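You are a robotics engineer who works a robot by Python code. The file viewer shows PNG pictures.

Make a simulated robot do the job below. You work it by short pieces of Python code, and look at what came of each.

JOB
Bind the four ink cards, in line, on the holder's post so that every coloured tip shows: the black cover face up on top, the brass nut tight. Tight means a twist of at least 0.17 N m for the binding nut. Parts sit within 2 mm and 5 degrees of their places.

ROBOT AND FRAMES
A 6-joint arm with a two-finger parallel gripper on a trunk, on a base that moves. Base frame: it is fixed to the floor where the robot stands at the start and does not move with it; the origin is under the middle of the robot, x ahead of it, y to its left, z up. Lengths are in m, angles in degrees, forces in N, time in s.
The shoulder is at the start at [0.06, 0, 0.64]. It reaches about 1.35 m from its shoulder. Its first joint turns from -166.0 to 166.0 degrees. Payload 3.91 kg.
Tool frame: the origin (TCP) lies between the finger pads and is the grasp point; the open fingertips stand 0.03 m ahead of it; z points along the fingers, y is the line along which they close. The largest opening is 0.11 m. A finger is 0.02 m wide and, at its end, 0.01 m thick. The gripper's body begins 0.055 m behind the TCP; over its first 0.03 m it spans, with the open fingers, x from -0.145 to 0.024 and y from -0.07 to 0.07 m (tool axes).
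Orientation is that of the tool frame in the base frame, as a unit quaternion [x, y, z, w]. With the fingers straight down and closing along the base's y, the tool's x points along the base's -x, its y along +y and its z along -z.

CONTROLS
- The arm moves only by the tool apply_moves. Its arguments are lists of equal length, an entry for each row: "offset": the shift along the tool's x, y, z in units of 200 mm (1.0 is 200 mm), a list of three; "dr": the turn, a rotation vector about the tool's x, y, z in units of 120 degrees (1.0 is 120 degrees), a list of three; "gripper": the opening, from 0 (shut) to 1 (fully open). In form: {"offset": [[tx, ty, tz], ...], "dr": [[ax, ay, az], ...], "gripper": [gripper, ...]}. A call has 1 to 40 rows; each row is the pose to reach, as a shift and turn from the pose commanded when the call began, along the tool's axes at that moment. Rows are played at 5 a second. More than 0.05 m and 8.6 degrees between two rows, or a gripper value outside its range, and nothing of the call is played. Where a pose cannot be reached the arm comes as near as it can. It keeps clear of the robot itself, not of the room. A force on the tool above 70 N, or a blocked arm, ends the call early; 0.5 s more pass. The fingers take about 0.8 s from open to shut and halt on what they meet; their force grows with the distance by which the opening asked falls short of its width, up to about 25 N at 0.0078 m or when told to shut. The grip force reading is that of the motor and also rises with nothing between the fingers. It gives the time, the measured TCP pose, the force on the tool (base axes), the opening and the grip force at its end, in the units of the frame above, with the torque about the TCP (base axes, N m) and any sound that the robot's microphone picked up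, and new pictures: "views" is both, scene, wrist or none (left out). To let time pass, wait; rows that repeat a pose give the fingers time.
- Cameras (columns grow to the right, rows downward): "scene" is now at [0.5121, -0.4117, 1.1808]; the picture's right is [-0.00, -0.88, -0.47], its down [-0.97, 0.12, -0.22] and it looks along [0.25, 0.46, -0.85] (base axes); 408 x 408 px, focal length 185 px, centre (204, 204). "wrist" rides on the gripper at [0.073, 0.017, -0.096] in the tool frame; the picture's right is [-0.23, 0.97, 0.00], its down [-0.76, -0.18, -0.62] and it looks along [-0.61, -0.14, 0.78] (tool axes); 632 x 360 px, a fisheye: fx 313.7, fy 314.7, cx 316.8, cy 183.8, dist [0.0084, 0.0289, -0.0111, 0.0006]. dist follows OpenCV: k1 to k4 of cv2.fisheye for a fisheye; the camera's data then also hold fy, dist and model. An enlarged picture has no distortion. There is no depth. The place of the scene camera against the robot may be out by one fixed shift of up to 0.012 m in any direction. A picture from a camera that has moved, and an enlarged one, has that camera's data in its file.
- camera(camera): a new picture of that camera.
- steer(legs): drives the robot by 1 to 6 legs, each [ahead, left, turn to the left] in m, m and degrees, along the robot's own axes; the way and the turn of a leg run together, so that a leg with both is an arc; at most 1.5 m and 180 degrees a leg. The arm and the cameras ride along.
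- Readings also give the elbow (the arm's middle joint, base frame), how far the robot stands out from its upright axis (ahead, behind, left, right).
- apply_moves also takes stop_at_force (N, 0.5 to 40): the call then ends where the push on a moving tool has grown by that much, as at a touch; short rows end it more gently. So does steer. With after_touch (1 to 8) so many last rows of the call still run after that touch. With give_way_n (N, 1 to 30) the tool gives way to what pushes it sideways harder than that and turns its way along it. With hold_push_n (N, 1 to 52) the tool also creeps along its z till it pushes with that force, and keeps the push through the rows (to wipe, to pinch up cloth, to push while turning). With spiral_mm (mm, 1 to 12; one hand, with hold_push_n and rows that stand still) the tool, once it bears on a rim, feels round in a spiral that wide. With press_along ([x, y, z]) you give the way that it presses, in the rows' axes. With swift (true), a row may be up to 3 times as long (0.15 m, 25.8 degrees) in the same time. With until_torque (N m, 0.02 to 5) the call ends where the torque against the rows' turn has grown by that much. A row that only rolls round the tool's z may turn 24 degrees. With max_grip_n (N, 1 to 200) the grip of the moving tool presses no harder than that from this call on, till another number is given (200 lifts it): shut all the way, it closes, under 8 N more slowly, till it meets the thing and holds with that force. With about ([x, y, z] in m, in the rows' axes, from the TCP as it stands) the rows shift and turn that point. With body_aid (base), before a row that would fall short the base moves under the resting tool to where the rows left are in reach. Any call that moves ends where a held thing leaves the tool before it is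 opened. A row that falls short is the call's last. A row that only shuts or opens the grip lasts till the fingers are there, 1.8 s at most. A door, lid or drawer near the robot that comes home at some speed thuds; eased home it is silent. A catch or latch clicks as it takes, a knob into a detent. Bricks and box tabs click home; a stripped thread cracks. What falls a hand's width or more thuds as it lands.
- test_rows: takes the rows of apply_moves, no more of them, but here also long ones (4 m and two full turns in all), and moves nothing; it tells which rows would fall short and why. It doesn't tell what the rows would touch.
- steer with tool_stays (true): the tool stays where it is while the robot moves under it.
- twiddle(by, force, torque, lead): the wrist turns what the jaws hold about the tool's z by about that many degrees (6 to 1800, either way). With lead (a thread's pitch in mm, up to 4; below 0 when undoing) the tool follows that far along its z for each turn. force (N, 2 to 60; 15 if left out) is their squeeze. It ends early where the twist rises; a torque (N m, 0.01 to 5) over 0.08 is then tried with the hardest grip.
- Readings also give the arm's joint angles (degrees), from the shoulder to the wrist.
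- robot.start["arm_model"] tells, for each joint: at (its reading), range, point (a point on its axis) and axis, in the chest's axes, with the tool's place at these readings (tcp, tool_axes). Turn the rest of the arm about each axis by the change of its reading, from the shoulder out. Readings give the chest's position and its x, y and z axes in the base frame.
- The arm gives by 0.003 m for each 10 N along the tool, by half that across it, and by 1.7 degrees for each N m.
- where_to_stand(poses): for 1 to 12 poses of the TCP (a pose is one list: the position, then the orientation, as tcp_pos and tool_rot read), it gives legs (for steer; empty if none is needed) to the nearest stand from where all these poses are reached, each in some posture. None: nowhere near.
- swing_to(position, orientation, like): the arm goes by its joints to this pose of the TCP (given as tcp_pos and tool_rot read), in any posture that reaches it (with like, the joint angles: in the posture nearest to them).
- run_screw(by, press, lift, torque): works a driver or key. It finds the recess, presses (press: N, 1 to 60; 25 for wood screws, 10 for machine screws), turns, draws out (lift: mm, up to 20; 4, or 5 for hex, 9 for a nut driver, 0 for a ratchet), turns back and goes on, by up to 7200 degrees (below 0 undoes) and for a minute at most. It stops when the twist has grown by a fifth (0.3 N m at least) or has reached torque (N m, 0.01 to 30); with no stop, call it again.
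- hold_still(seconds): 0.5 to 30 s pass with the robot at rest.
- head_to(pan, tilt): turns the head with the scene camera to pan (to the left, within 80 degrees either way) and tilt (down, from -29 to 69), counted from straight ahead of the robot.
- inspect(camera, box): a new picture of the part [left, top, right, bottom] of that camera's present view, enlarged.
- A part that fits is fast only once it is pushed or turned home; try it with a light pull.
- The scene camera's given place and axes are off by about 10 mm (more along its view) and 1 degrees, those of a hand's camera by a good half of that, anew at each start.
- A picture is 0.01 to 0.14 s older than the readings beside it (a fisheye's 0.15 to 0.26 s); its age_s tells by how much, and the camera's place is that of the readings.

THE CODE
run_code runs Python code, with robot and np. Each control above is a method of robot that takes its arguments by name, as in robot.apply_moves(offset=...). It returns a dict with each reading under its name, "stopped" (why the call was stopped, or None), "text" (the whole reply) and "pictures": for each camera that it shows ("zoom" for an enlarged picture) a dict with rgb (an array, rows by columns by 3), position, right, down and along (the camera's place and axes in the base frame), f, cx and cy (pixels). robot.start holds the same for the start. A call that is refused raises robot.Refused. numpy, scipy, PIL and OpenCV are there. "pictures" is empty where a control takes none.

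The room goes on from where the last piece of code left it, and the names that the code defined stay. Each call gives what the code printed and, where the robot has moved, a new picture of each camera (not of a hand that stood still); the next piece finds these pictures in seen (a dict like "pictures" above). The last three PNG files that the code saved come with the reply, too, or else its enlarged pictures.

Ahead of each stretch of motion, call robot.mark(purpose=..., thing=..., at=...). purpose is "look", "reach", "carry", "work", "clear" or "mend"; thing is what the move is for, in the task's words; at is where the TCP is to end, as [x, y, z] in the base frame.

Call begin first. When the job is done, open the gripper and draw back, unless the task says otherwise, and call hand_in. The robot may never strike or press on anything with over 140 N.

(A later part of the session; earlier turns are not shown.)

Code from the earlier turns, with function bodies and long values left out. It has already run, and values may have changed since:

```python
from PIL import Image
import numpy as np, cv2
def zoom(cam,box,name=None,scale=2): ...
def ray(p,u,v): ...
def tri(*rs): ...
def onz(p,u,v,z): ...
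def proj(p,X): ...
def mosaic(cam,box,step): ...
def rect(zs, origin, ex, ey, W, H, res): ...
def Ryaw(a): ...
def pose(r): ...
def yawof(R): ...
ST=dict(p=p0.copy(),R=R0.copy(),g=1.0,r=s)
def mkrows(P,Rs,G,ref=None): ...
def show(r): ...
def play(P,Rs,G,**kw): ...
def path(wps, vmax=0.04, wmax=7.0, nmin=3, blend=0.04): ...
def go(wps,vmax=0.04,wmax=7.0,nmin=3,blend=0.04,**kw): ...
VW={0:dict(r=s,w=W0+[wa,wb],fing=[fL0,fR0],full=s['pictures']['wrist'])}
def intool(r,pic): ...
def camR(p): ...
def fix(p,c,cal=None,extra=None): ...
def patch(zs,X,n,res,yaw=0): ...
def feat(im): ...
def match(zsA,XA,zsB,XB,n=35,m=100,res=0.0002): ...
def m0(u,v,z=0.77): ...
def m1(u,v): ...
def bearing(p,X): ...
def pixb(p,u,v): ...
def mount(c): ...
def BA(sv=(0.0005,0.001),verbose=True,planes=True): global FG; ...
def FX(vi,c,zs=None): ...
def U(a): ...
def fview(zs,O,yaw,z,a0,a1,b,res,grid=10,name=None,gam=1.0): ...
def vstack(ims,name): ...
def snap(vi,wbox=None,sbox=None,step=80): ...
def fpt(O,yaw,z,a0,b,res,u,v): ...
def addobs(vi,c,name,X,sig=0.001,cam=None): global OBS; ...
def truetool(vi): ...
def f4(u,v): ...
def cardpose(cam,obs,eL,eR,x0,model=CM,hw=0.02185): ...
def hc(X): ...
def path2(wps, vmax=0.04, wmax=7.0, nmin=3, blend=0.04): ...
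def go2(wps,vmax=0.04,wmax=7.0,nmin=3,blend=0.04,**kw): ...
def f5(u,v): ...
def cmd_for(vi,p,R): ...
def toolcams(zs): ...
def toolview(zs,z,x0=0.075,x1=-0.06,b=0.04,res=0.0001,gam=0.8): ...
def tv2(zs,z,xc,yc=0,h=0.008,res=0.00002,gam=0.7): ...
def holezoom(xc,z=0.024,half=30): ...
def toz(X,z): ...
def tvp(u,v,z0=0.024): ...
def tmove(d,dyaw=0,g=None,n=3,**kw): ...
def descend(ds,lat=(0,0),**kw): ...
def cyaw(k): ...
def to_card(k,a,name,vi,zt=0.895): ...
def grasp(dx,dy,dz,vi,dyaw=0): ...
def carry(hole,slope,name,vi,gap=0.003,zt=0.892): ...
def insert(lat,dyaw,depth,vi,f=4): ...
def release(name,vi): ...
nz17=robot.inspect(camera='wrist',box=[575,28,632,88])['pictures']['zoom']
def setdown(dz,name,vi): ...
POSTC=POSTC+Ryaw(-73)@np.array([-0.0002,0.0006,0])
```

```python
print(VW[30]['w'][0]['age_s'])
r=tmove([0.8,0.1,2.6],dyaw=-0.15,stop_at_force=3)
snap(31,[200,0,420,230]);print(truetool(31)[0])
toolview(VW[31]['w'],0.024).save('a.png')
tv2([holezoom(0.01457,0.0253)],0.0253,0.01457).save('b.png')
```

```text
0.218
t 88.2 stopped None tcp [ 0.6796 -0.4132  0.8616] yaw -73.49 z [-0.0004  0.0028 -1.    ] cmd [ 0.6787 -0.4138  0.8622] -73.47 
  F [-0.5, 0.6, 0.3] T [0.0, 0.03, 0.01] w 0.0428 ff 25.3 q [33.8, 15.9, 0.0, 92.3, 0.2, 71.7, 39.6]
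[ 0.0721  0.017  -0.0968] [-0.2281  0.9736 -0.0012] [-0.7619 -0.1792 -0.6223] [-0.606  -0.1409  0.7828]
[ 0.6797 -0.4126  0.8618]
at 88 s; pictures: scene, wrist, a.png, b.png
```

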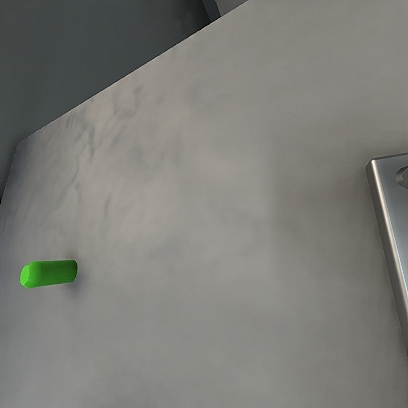

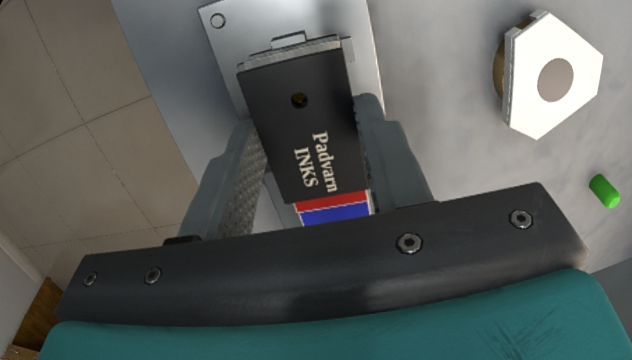

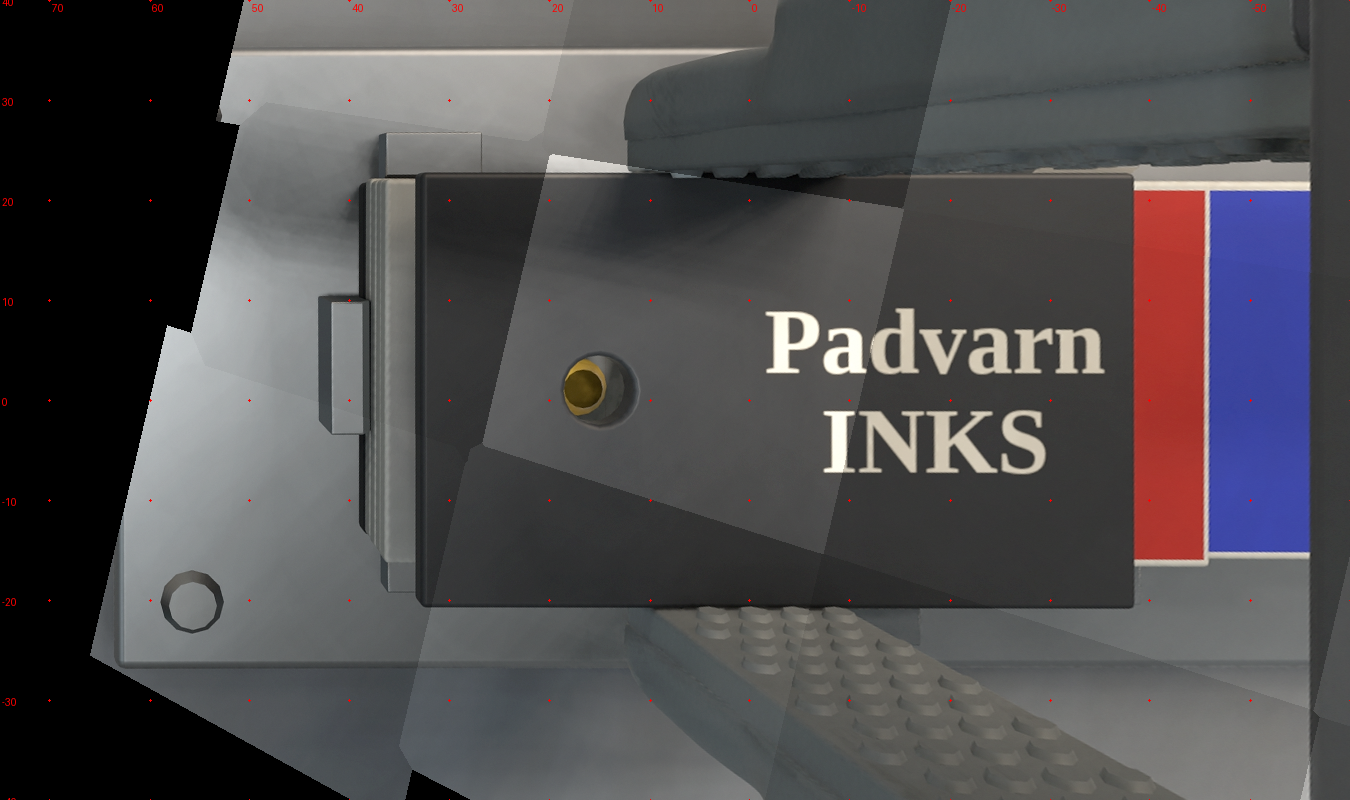

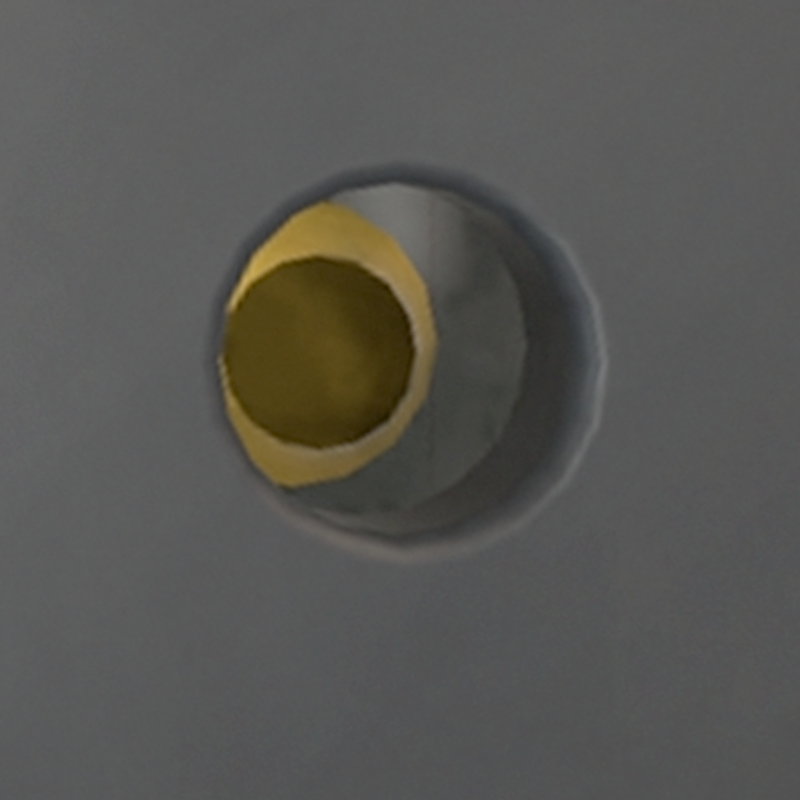

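```python
PK=ST['p']+ST['R']@np.array([0,-0.00045,0]);RK=ST['R'].copy()
r=descend([0.6,1.6,2.9,4.4,6,7.4,8.5,9.2],lat=(0,-0.45),stop_at_force=4)
snap(32,[200,0,420,230]);print(truetool(32)[0])
toolview(VW[32]['w'],0.024).save('a.png')
```

```text
t 90.1 stopped None tcp [ 0.6798 -0.414   0.8535] yaw -73.49 z [ 0.0008  0.0044 -1.    ] cmd [ 0.6783 -0.4139  0.853 ] -73.47 
  F [0.4, -0.1, 1.2] T [-0.01, -0.04, 0.0] w 0.0428 ff 25.3 q [33.9, 16.1, 0.0, 92.9, 0.2, 70.9, 39.6]
[ 0.0724  0.0169 -0.0954] [-0.2264  0.974   0.002 ] [-0.7617 -0.1758 -0.6237] [-0.6072 -0.1426  0.7817]
[ 0.6795 -0.4134  0.8525]
at 90 s; pictures: scene, wrist, a.png
```

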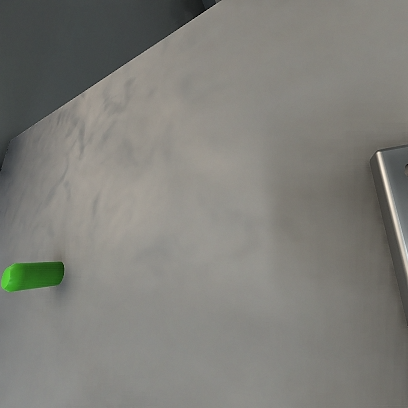

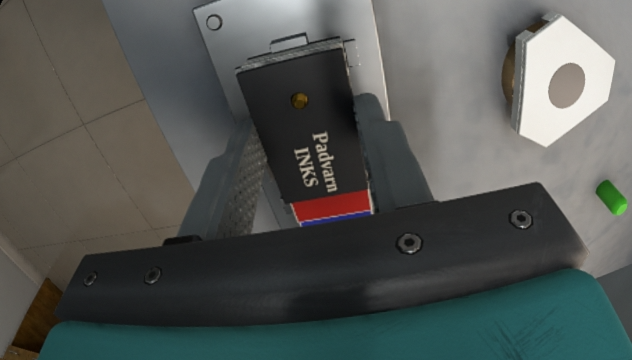

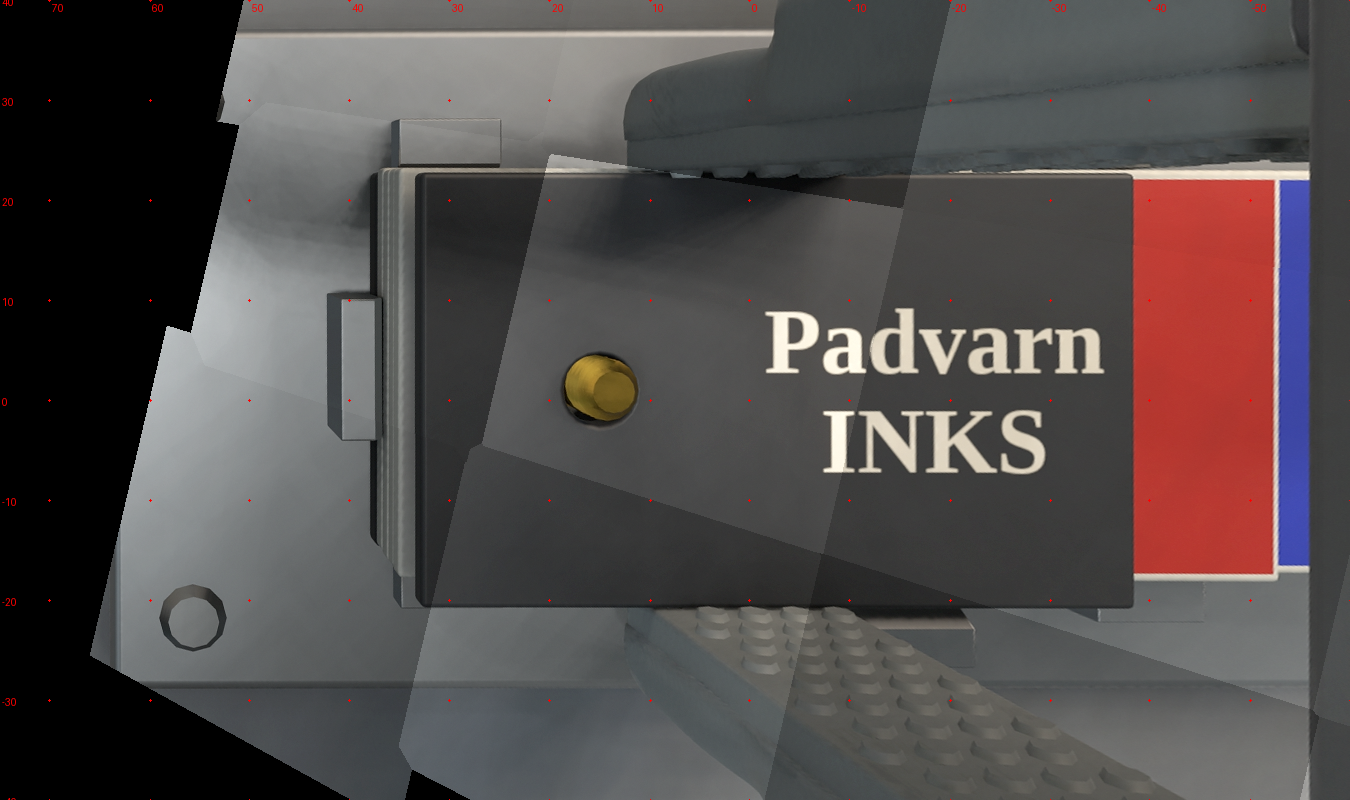

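```python
release('black cover',33)
a=FX(0,'s',[VW[0]['sfull']])[0];b=FX(1,'s',[VW[1]['sfull']])[0]
NUT,e=tri(ray(a,267/3,799/3),ray(b,282/3,847/3));print(NUT,e)
ims=[fview(zs,NUT,0,0.815,-0.03,0.03,0.03,0.0001,gam=0.7) for zs in (FX(0,'s'),FX(1,'s'),FX(17,'w',[nz17]),FX(2,'s'))]
o=Image.new('RGB',(1200,1200))
for i,im in enumerate(ims):o.paste(im,(600*(i%2),600*(i//2)))
o.save('b.png')
Image.fromarray(nz17['rgb']).save('c.png')
for zs in (FX(0,'s'),FX(1,'s'),FX(17,'w',[nz17])):print(zs[0]['position'])
```

```text
t 90.7 stopped None tcp [ 0.6783 -0.4133  0.8528] yaw -73.49 z [-0.002  0.004 -1.   ] cmd [ 0.6783 -0.4139  0.853 ] -73.47 
  F [0.7, 0.2, -0.3] T [0.04, -0.02, 0.0] w 0.0564 ff 0.0 q [33.9, 16.1, 0.0, 93.0, 0.2, 70.9, 39.5]
[ 0.07    0.0185 -0.0965] [-0.2278  0.9737 -0.0001] [-0.7612 -0.1781 -0.6237] [-0.6073 -0.142   0.7816]
[ 0.6803 -0.4145  0.8529]
[0.4585 0.1983 0.8044] [np.float64(8.266828078778755e-05), np.float64(8.266828078757977e-05)]
[ 0.5105 -0.3956  1.1685]
[ 0.6079 -0.1424  1.0443]
[0.4876 0.0298 0.9466]
at 91 s; pictures: scene, wrist, a.png, b.png, c.png
```

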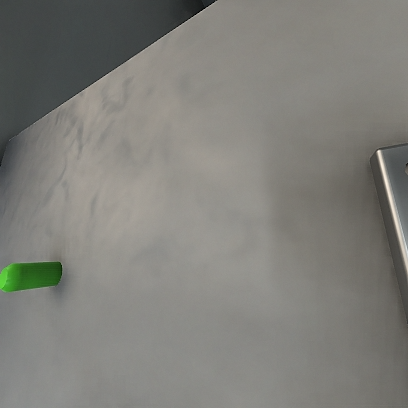

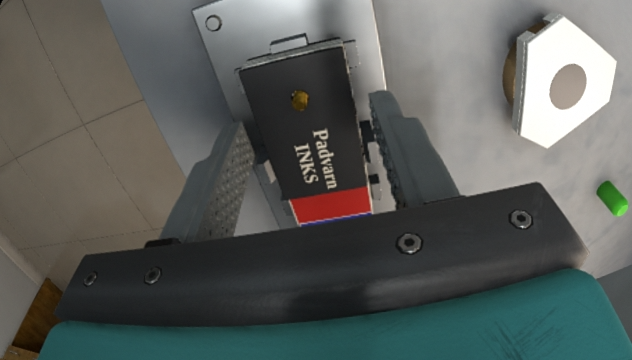

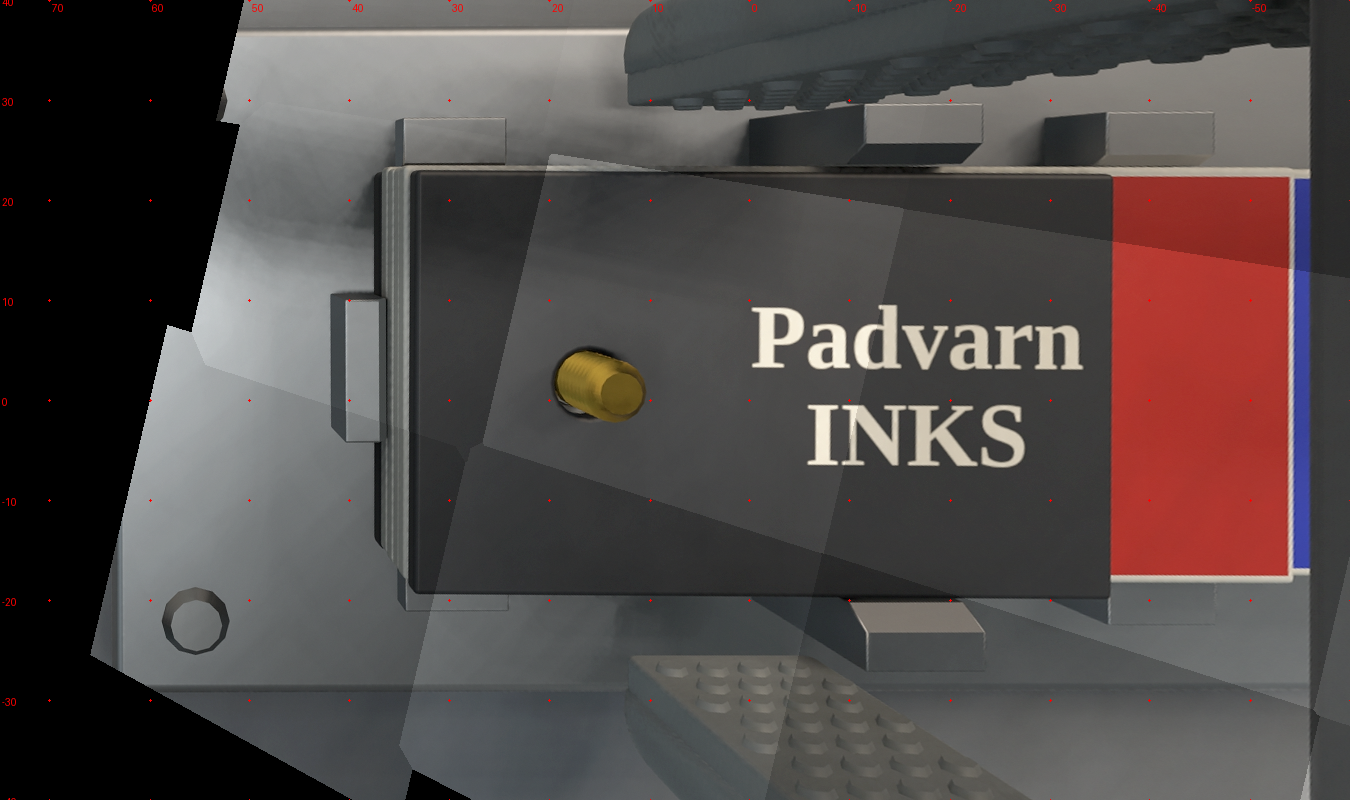

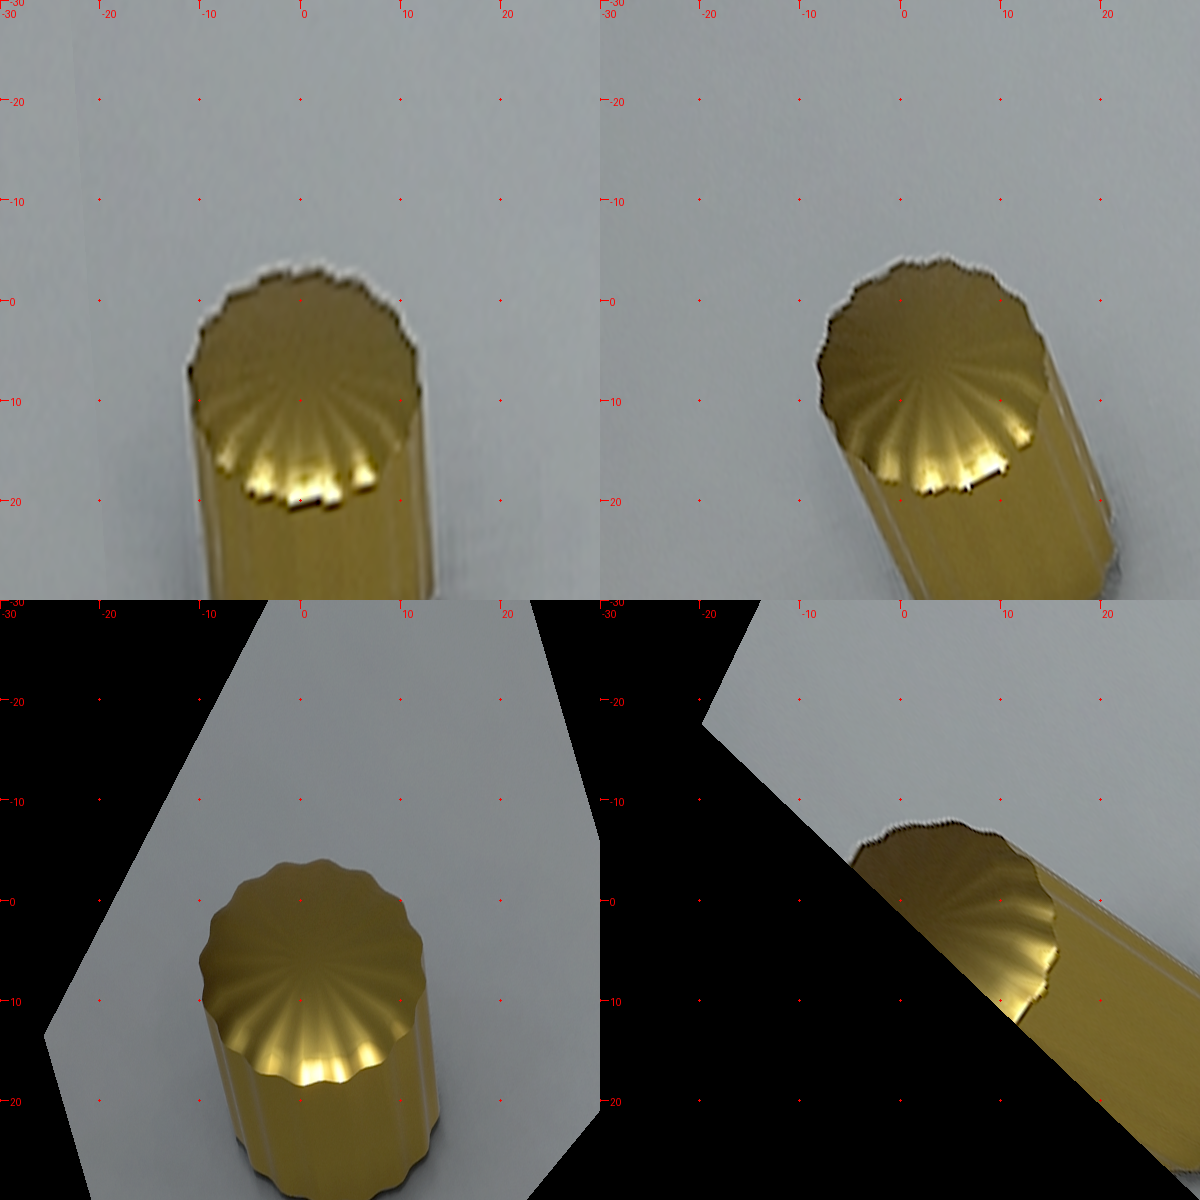

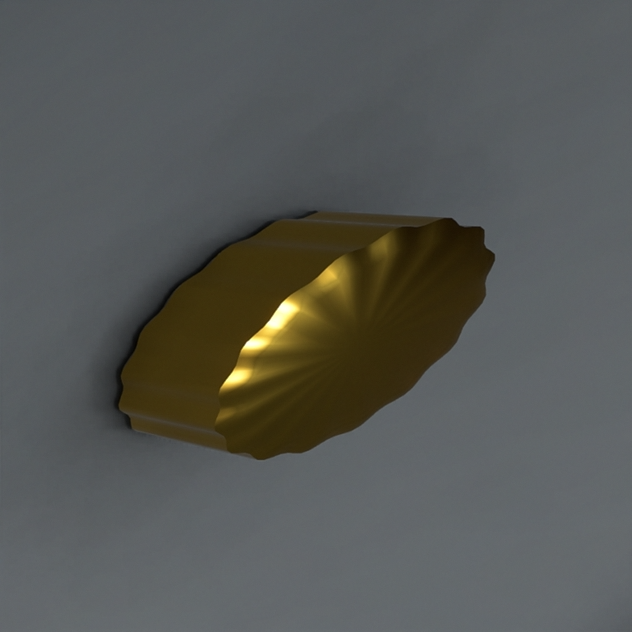

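```python
tv2([holezoom(0.0146,0.024,half=24)],0.024,0.0146,gam=0.8).save('b.png')
rs=[]
for zs,uv in zip((FX(0,'s'),FX(1,'s'),FX(17,'w',[nz17]),FX(2,'s')),((305,390),(333,376),(313,372),(343,336))):
    X=fpt(NUT,0,0.815,-0.03,0.03,0.0001,*uv);o=zs[0]['position'];rs.append((o,(X-o)/np.linalg.norm(X-o)))
NT,e=tri(*rs);print(NT,e)
robot.mark(purpose='reach',thing='brass nut',at=[float(NT[0]),float(NT[1]),0.833])
c=ST['p'].copy();RN=ST['R'].copy()
P_,R_,G_=path2([([c[0],c[1],0.895],RN,0.5),([NT[0],NT[1],0.89],RN,0.35),([NT[0],NT[1],0.855],RN,0.35)],vmax=0.042,blend=0.022)
P_.append(P_[-1]-[0,0,0.001]);R_.append(RN);G_.append(0.35)
r=play(P_,R_,G_)
snap(34,[200,30,420,230]);pt,Rt=truetool(34);print(pt,pt[2]-NT[2])
zn=pt[2]-NT[2]
toolview(VW[34]['w'],zn,x0=0.04,x1=-0.03,b=0.03,res=0.00006).save('a.png')
```

```text
[0.4589 0.1964 0.8116] [np.float64(0.0008586092062259738), np.float64(0.0006591614251694869), np.float64(0.0006815571606951851), np.float64(0.0018092166416750052)]
t 95.4 stopped None tcp [0.4605 0.1967 0.8555] yaw -73.01 z [-0.0008  0.0056 -1.    ] cmd [0.4589 0.1964 0.854 ] -73.47 
  F [-0.1, -0.8, 0.4] T [0.01, 0.0, -0.04] w 0.0376 ff 0.2 q [-26.2, -12.2, 0.0, 124.7, 0.3, 67.2, 99.2]
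[ 0.0729  0.0177 -0.0964] [-0.2309  0.973  -0.0015] [-0.7597 -0.1813 -0.6245] [-0.6079 -0.1431  0.781 ]
[0.4608 0.198  0.8556] 0.04396585377681694
at 95 s; pictures: scene, wrist, b.png, a.png
```

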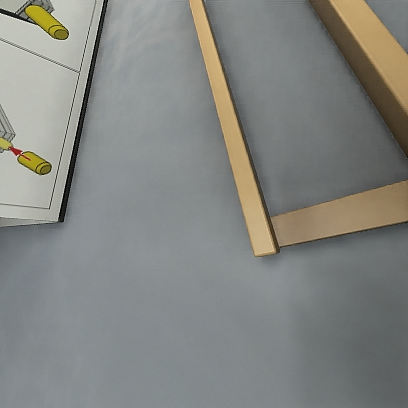

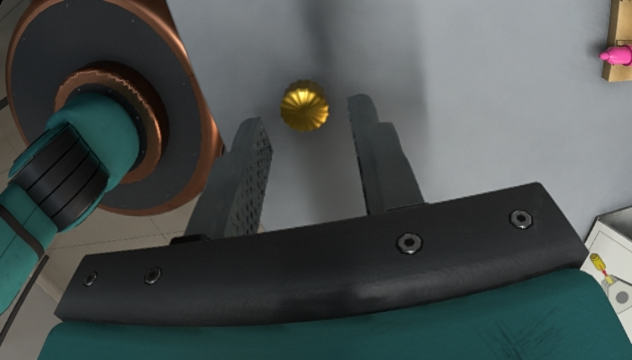

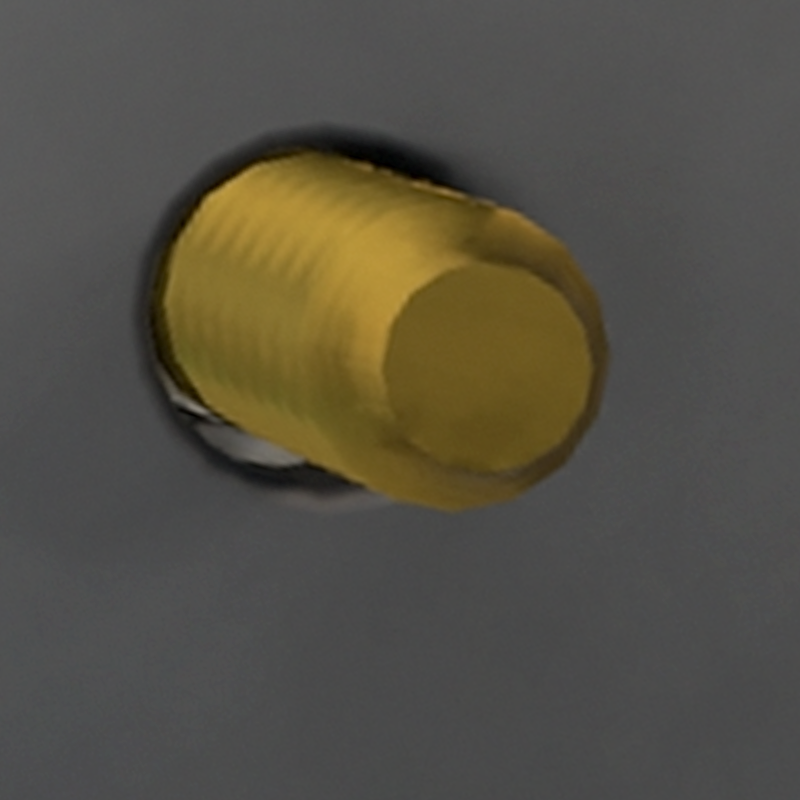

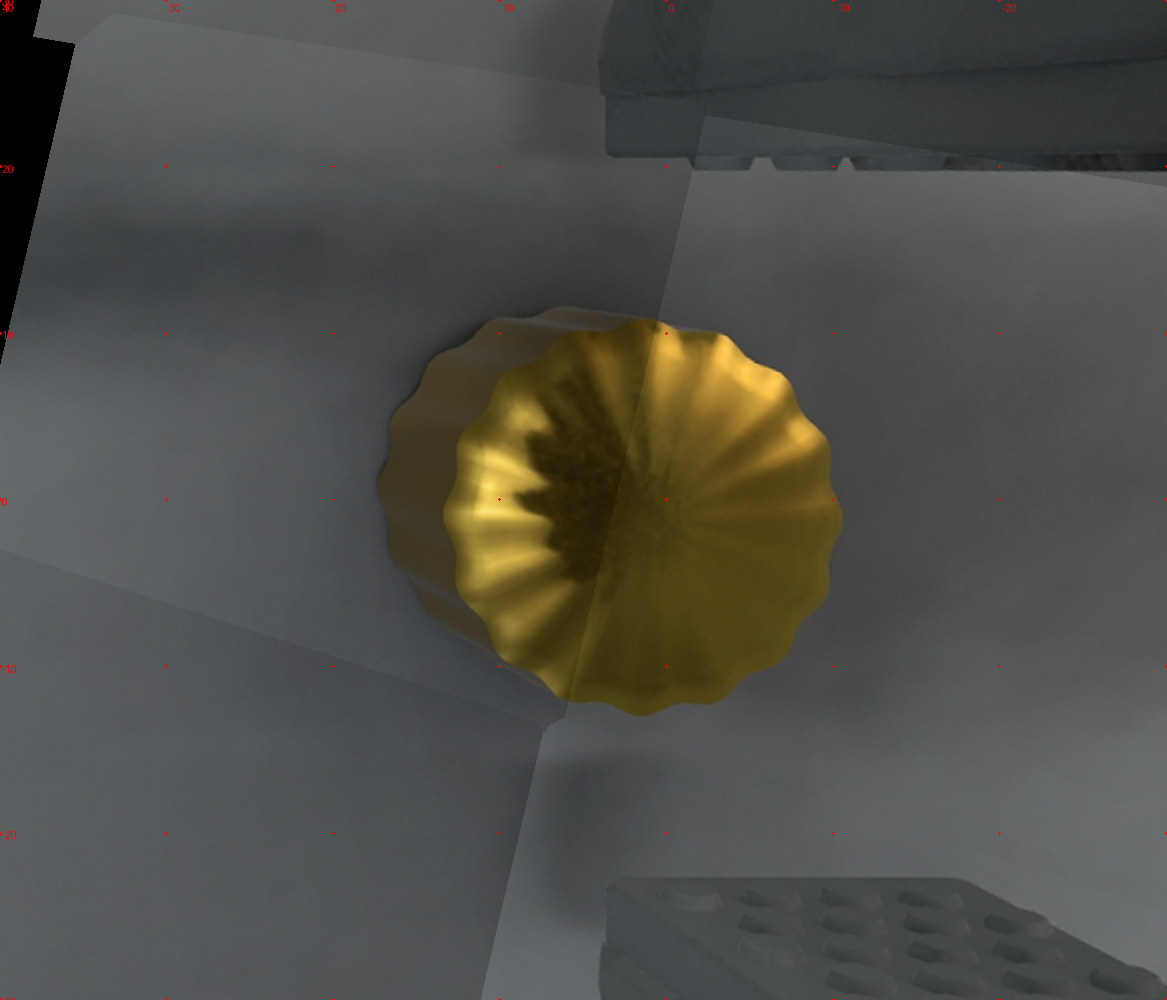

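```python
b=ST['p']+ST['R']@np.array([1.4,-1.1,0])/1000
r=go2([(b-[0,0,0.010],RN,0.35),(b-[0,0,0.021],RN,0.35)],vmax=0.006,blend=0.004,stop_at_force=4)
snap(35,[240,70,380,190])
toolview(VW[35]['w'],0.023,x0=0.04,x1=-0.03,b=0.03,res=0.00006).save('a.png')
```

```text
t 97.3 stopped None tcp [0.4581 0.1975 0.8345] yaw -73.01 z [-0.0008  0.0056 -1.    ] cmd [0.4575 0.1974 0.833 ] -73.47 
  F [0.5, 0.4, 0.0] T [0.0, -0.02, 0.0] w 0.0376 ff 0.1 q [-26.4, -11.6, 0.0, 126.6, 0.3, 64.8, 99.4]
[ 0.0717  0.0176 -0.0966] [-0.2302  0.9731 -0.0005] [-0.7606 -0.1802 -0.6237] [-0.607  -0.1432  0.7817]
at 97 s; pictures: scene, wrist, a.png
```

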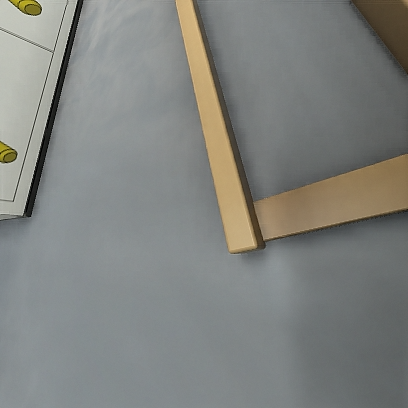

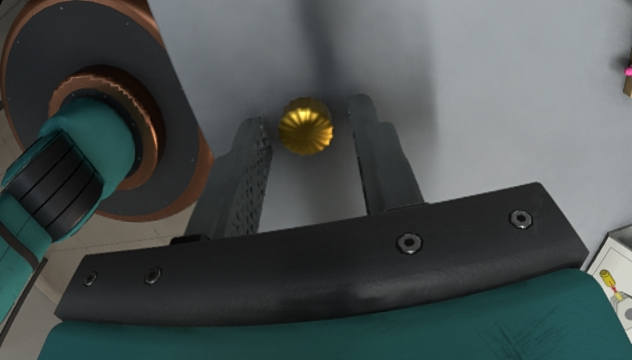

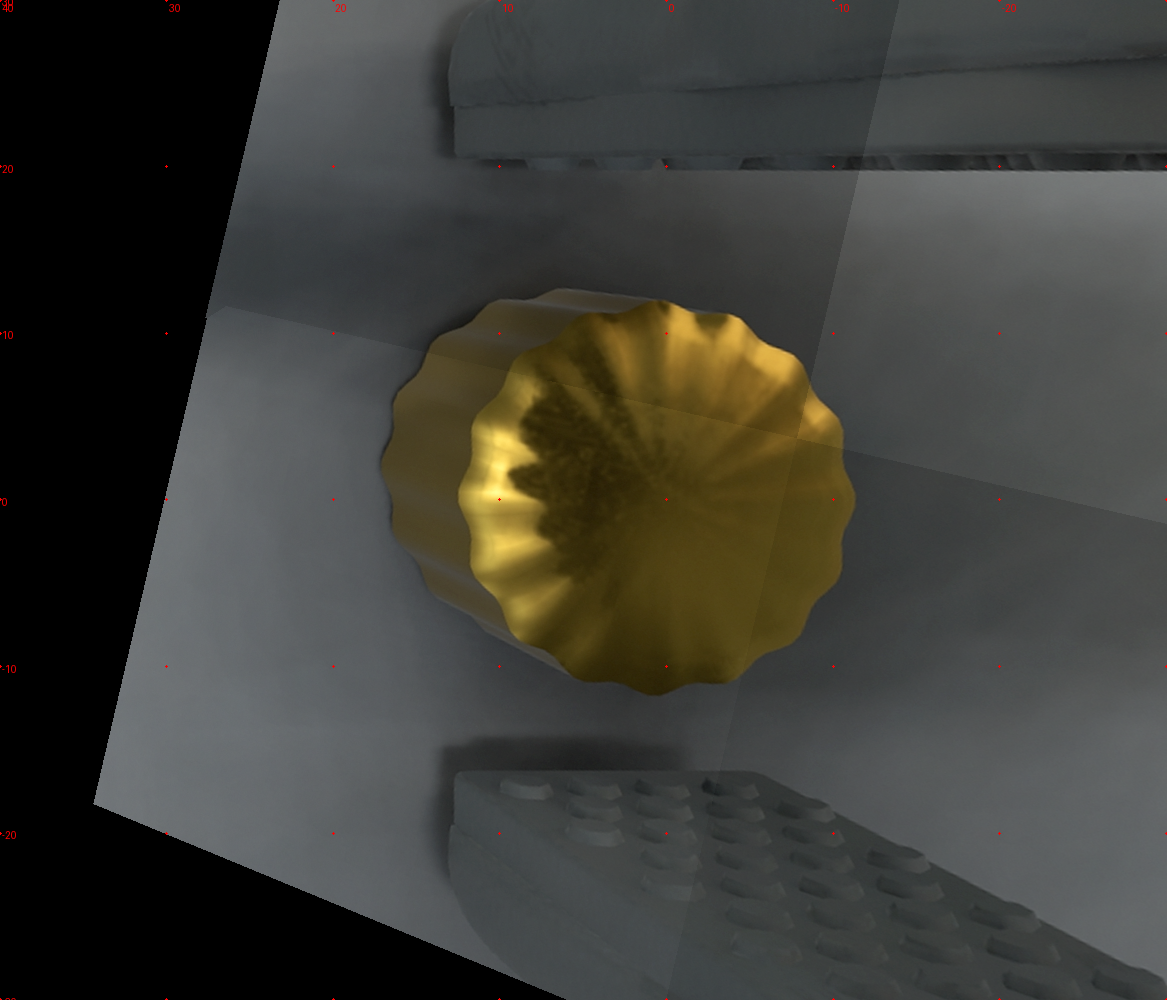

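```python
p=ST['p']-[0,0,0.001]
r=play([p,p],[RN,RN],[0.3,0.0])
snap(36,[240,70,380,190])
toolview(VW[36]['w'],0.023,x0=0.04,x1=-0.03,b=0.03,res=0.00006).save('a.png')
```

```text
t 98.7 stopped None tcp [0.4583 0.1987 0.8335] yaw -73.01 z [-0.002  0.004 -1.   ] cmd [0.4575 0.1974 0.832 ] -73.47 
  F [0.0, 0.8, 2.2] T [0.05, 0.0, 0.01] w 0.023 ff 25.2 q [-26.4, -11.5, 0.0, 126.6, 0.3, 64.7, 99.4]
[ 0.0711  0.0171 -0.0957] [-0.2299  0.9732 -0.0025] [-0.7616 -0.1815 -0.6221] [-0.6058 -0.1411  0.7829]
at 99 s; pictures: scene, wrist, a.png
```

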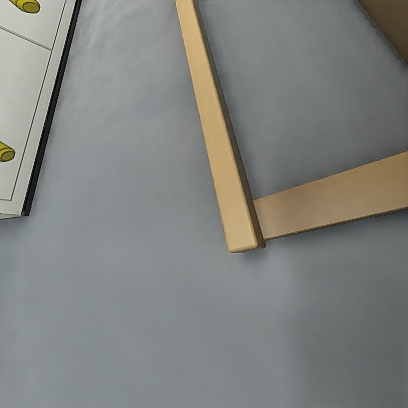

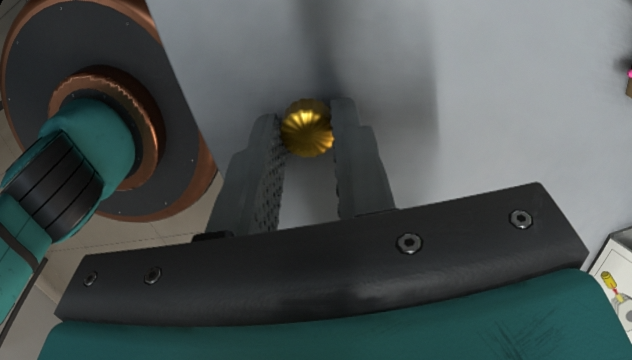

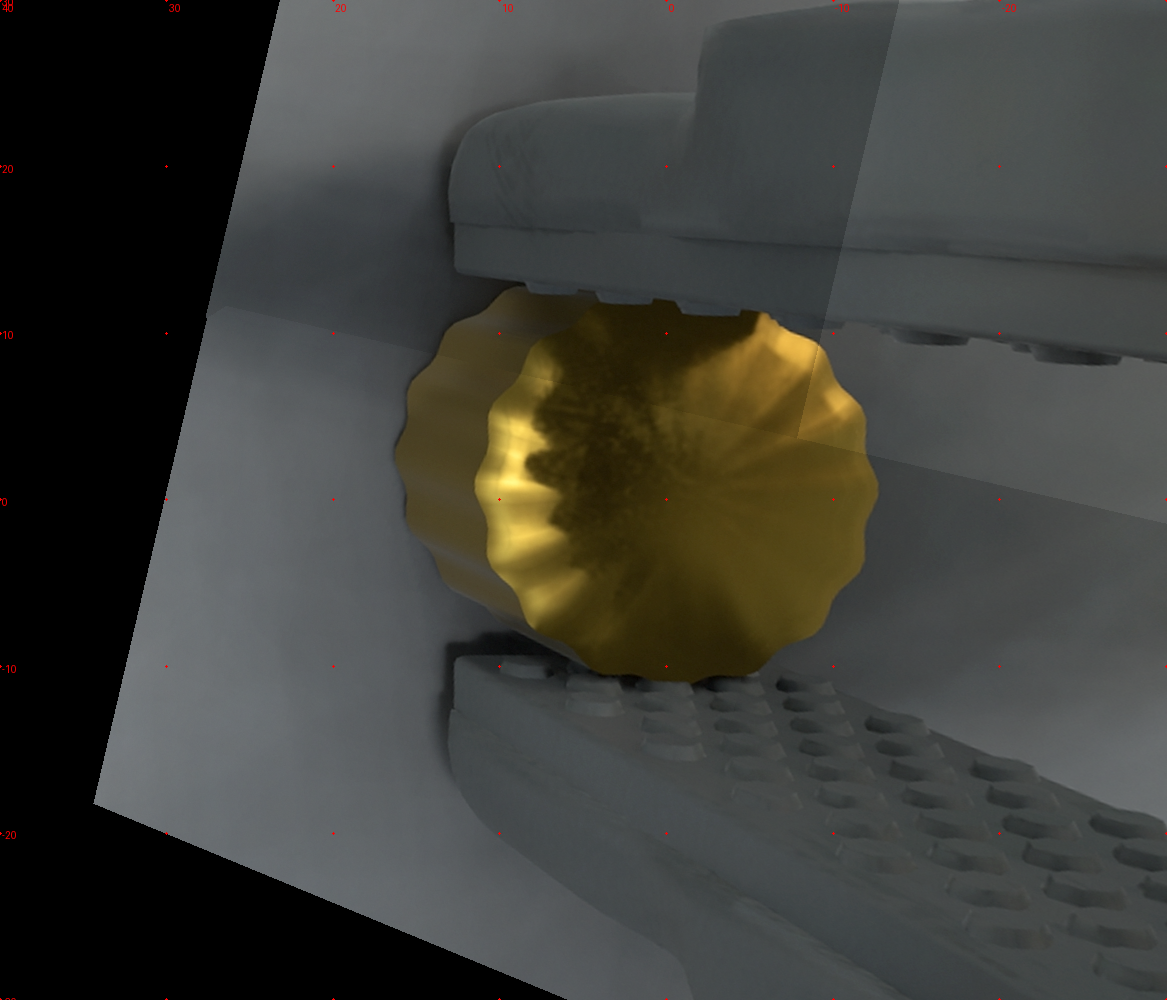

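```python
POSTN=np.array([PK[0],PK[1],0.853])+RN@np.array([0.01405,0.0011,0.0205])
hv=POSTN-RN@np.array([-0.0001,0.00095,0.034+0.003]);print(POSTN,hv)
robot.mark(purpose='carry',thing='brass nut',at=[float(hv[0]),float(hv[1]),0.862])
c=ST['p'].copy()
P_,R_,G_=path2([([c[0],c[1],0.89],RN,0),([hv[0],hv[1],0.90],RN,0),(hv+[0,0,0.0012],RN,0)],vmax=0.036,blend=0.02)
P_+=[hv+[0,0,0.0002],hv];R_+=[RN]*2;G_+=[0]*2
r=play(P_,R_,G_)
snap(37,[200,0,420,230]);print(truetool(37)[0])
toolview(VW[37]['w'],0.024).save('a.png')
toolview(VW[37]['w'],0.023,x0=0.05,x1=-0.03,b=0.03,res=0.00006,gam=0.6).save('b.png')
```

```text
[ 0.6754 -0.4001  0.8325] [ 0.6744 -0.4003  0.8695]
t 104.4 stopped None tcp [ 0.6759 -0.4007  0.8699] yaw -73.17 z [-0.0024  0.0068 -1.    ] cmd [ 0.6744 -0.4003  0.8695] -73.47 
  F [0.2, 0.0, 0.0] T [-0.02, -0.01, 0.0] w 0.023 ff 25.4 q [33.2, 14.7, 0.0, 93.1, 0.3, 72.2, 39.9]
[ 0.073   0.0171 -0.0969] [-0.2265  0.9741 -0.0006] [-0.7613 -0.1774 -0.6235] [-0.6075 -0.1407  0.7818]
[ 0.6759 -0.3994  0.8704]
at 104 s; pictures: scene, wrist, a.png, b.png
```

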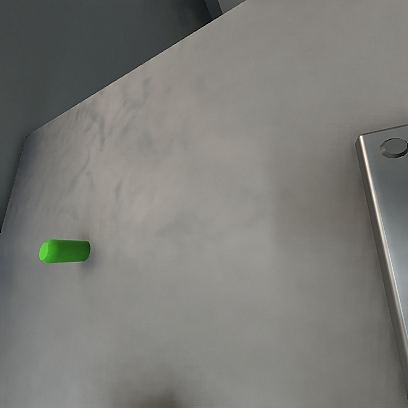

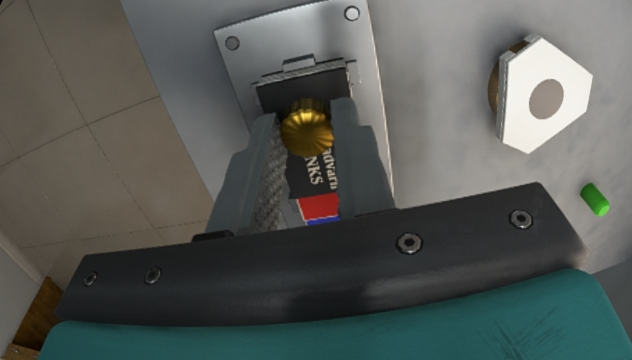

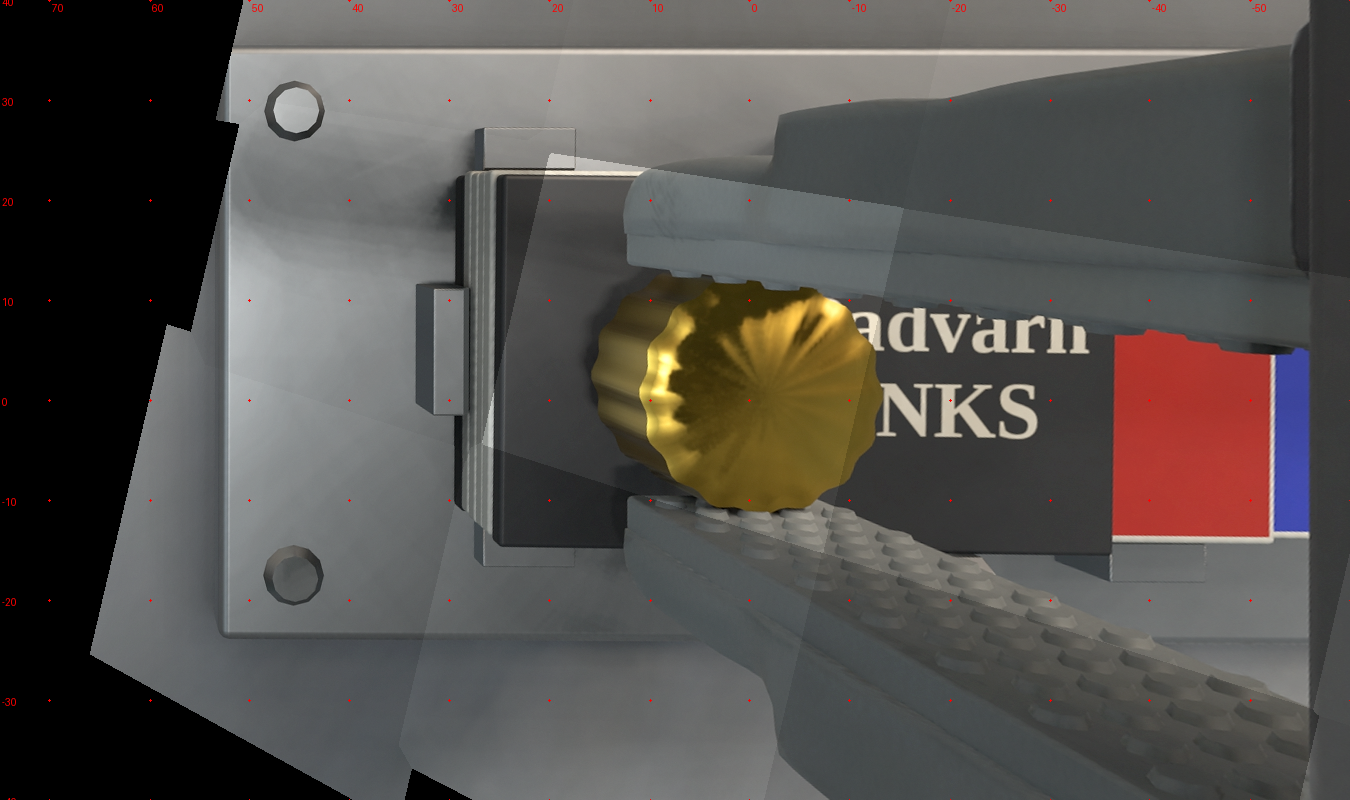

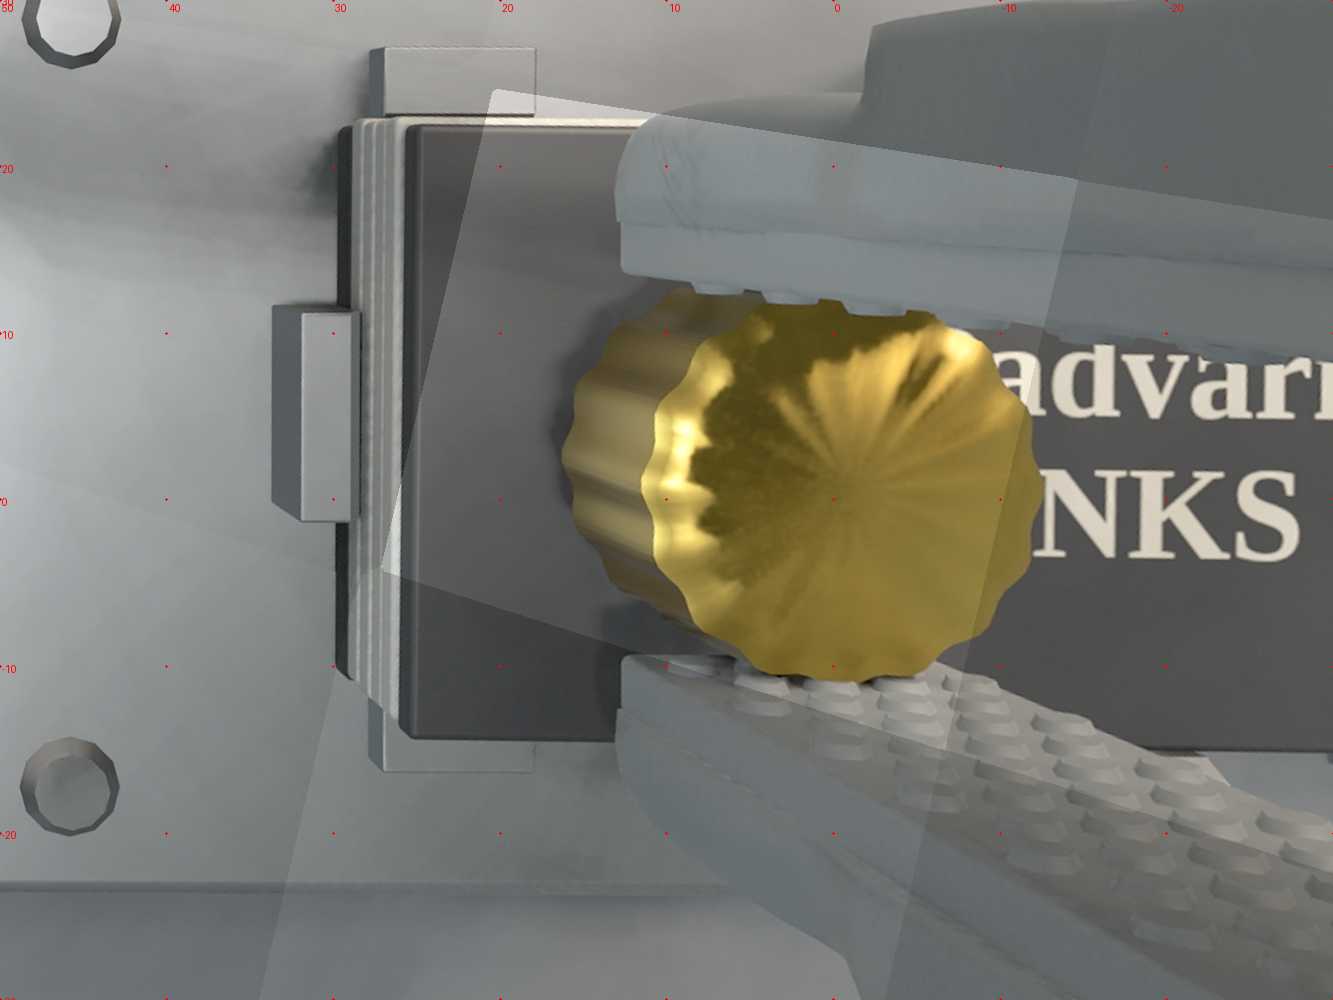

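```python
HV=ST['p'].copy()
r=descend(list(np.arange(1,12.1,1.0)),stop_at_force=3)
print(r['text'])
snap(38,[200,0,420,230]);print(truetool(38)[0])
toolview(VW[38]['w'],0.024).save('a.png')
```

```text
t 106.7 stopped stopped in row 9: the force on the tool changed by as much as was asked; the commanded pose now lies on the row's line, as far along as the tool got tcp [ 0.6756 -0.4002  0.8633] yaw -73.07 z [-0.0008  0.0056 -1.    ] cmd [ 0.6756 -0.4002  0.8633] -73.07 
  F [-0.7, 0.2, -1.0] T [-0.06, -0.01, 0.03] w 0.023 ff 25.2 q [33.1, 14.8, 0.0, 93.5, 0.3, 71.6, 39.9]
time: 106.7
tcp_pos: [0.6756, -0.4002, 0.8633]
tool_rot: [0.595, 0.803, 0.002, -0.002]
contact_force: [-0.7, 0.2, -1.0]
ft_torque: [-0.06, -0.01, 0.03]
gripper_width: 0.023
finger_force: 25.2
joint angles: [33.1, 14.8, 0.0, 93.5, 0.3, 71.6, 39.9]
elbow: [0.2244, -0.1076, 1.2008]
joints allow a turn about the tool's z of: [130.0, -210.0]
robot x, y, heading: [-0.0058, -0.0001, 0.3]
stands out: [0.778, 0.305, 0.305, 0.54]
chest position: [0.0628, -0.0014, 0.6392]
chest axes: [[1.0, 0.0, -0.0038], [0.0, 1.0, 0.0018], [0.0038, -0.0018, 1.0]]
head pan, tilt: [28.2, -14.6]
stopped in row 9: the force on the tool changed by as much as was asked; the commanded pose now lies on the row's line, as far along as the tool got
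[ 0.0726  0.0177 -0.0974] [-0.2271  0.9739 -0.0013] [-0.7613 -0.1784 -0.6234] [-0.6075 -0.1406  0.7819]
[ 0.6762 -0.3992  0.8643]
at 107 s; pictures: scene, wrist, a.png
```

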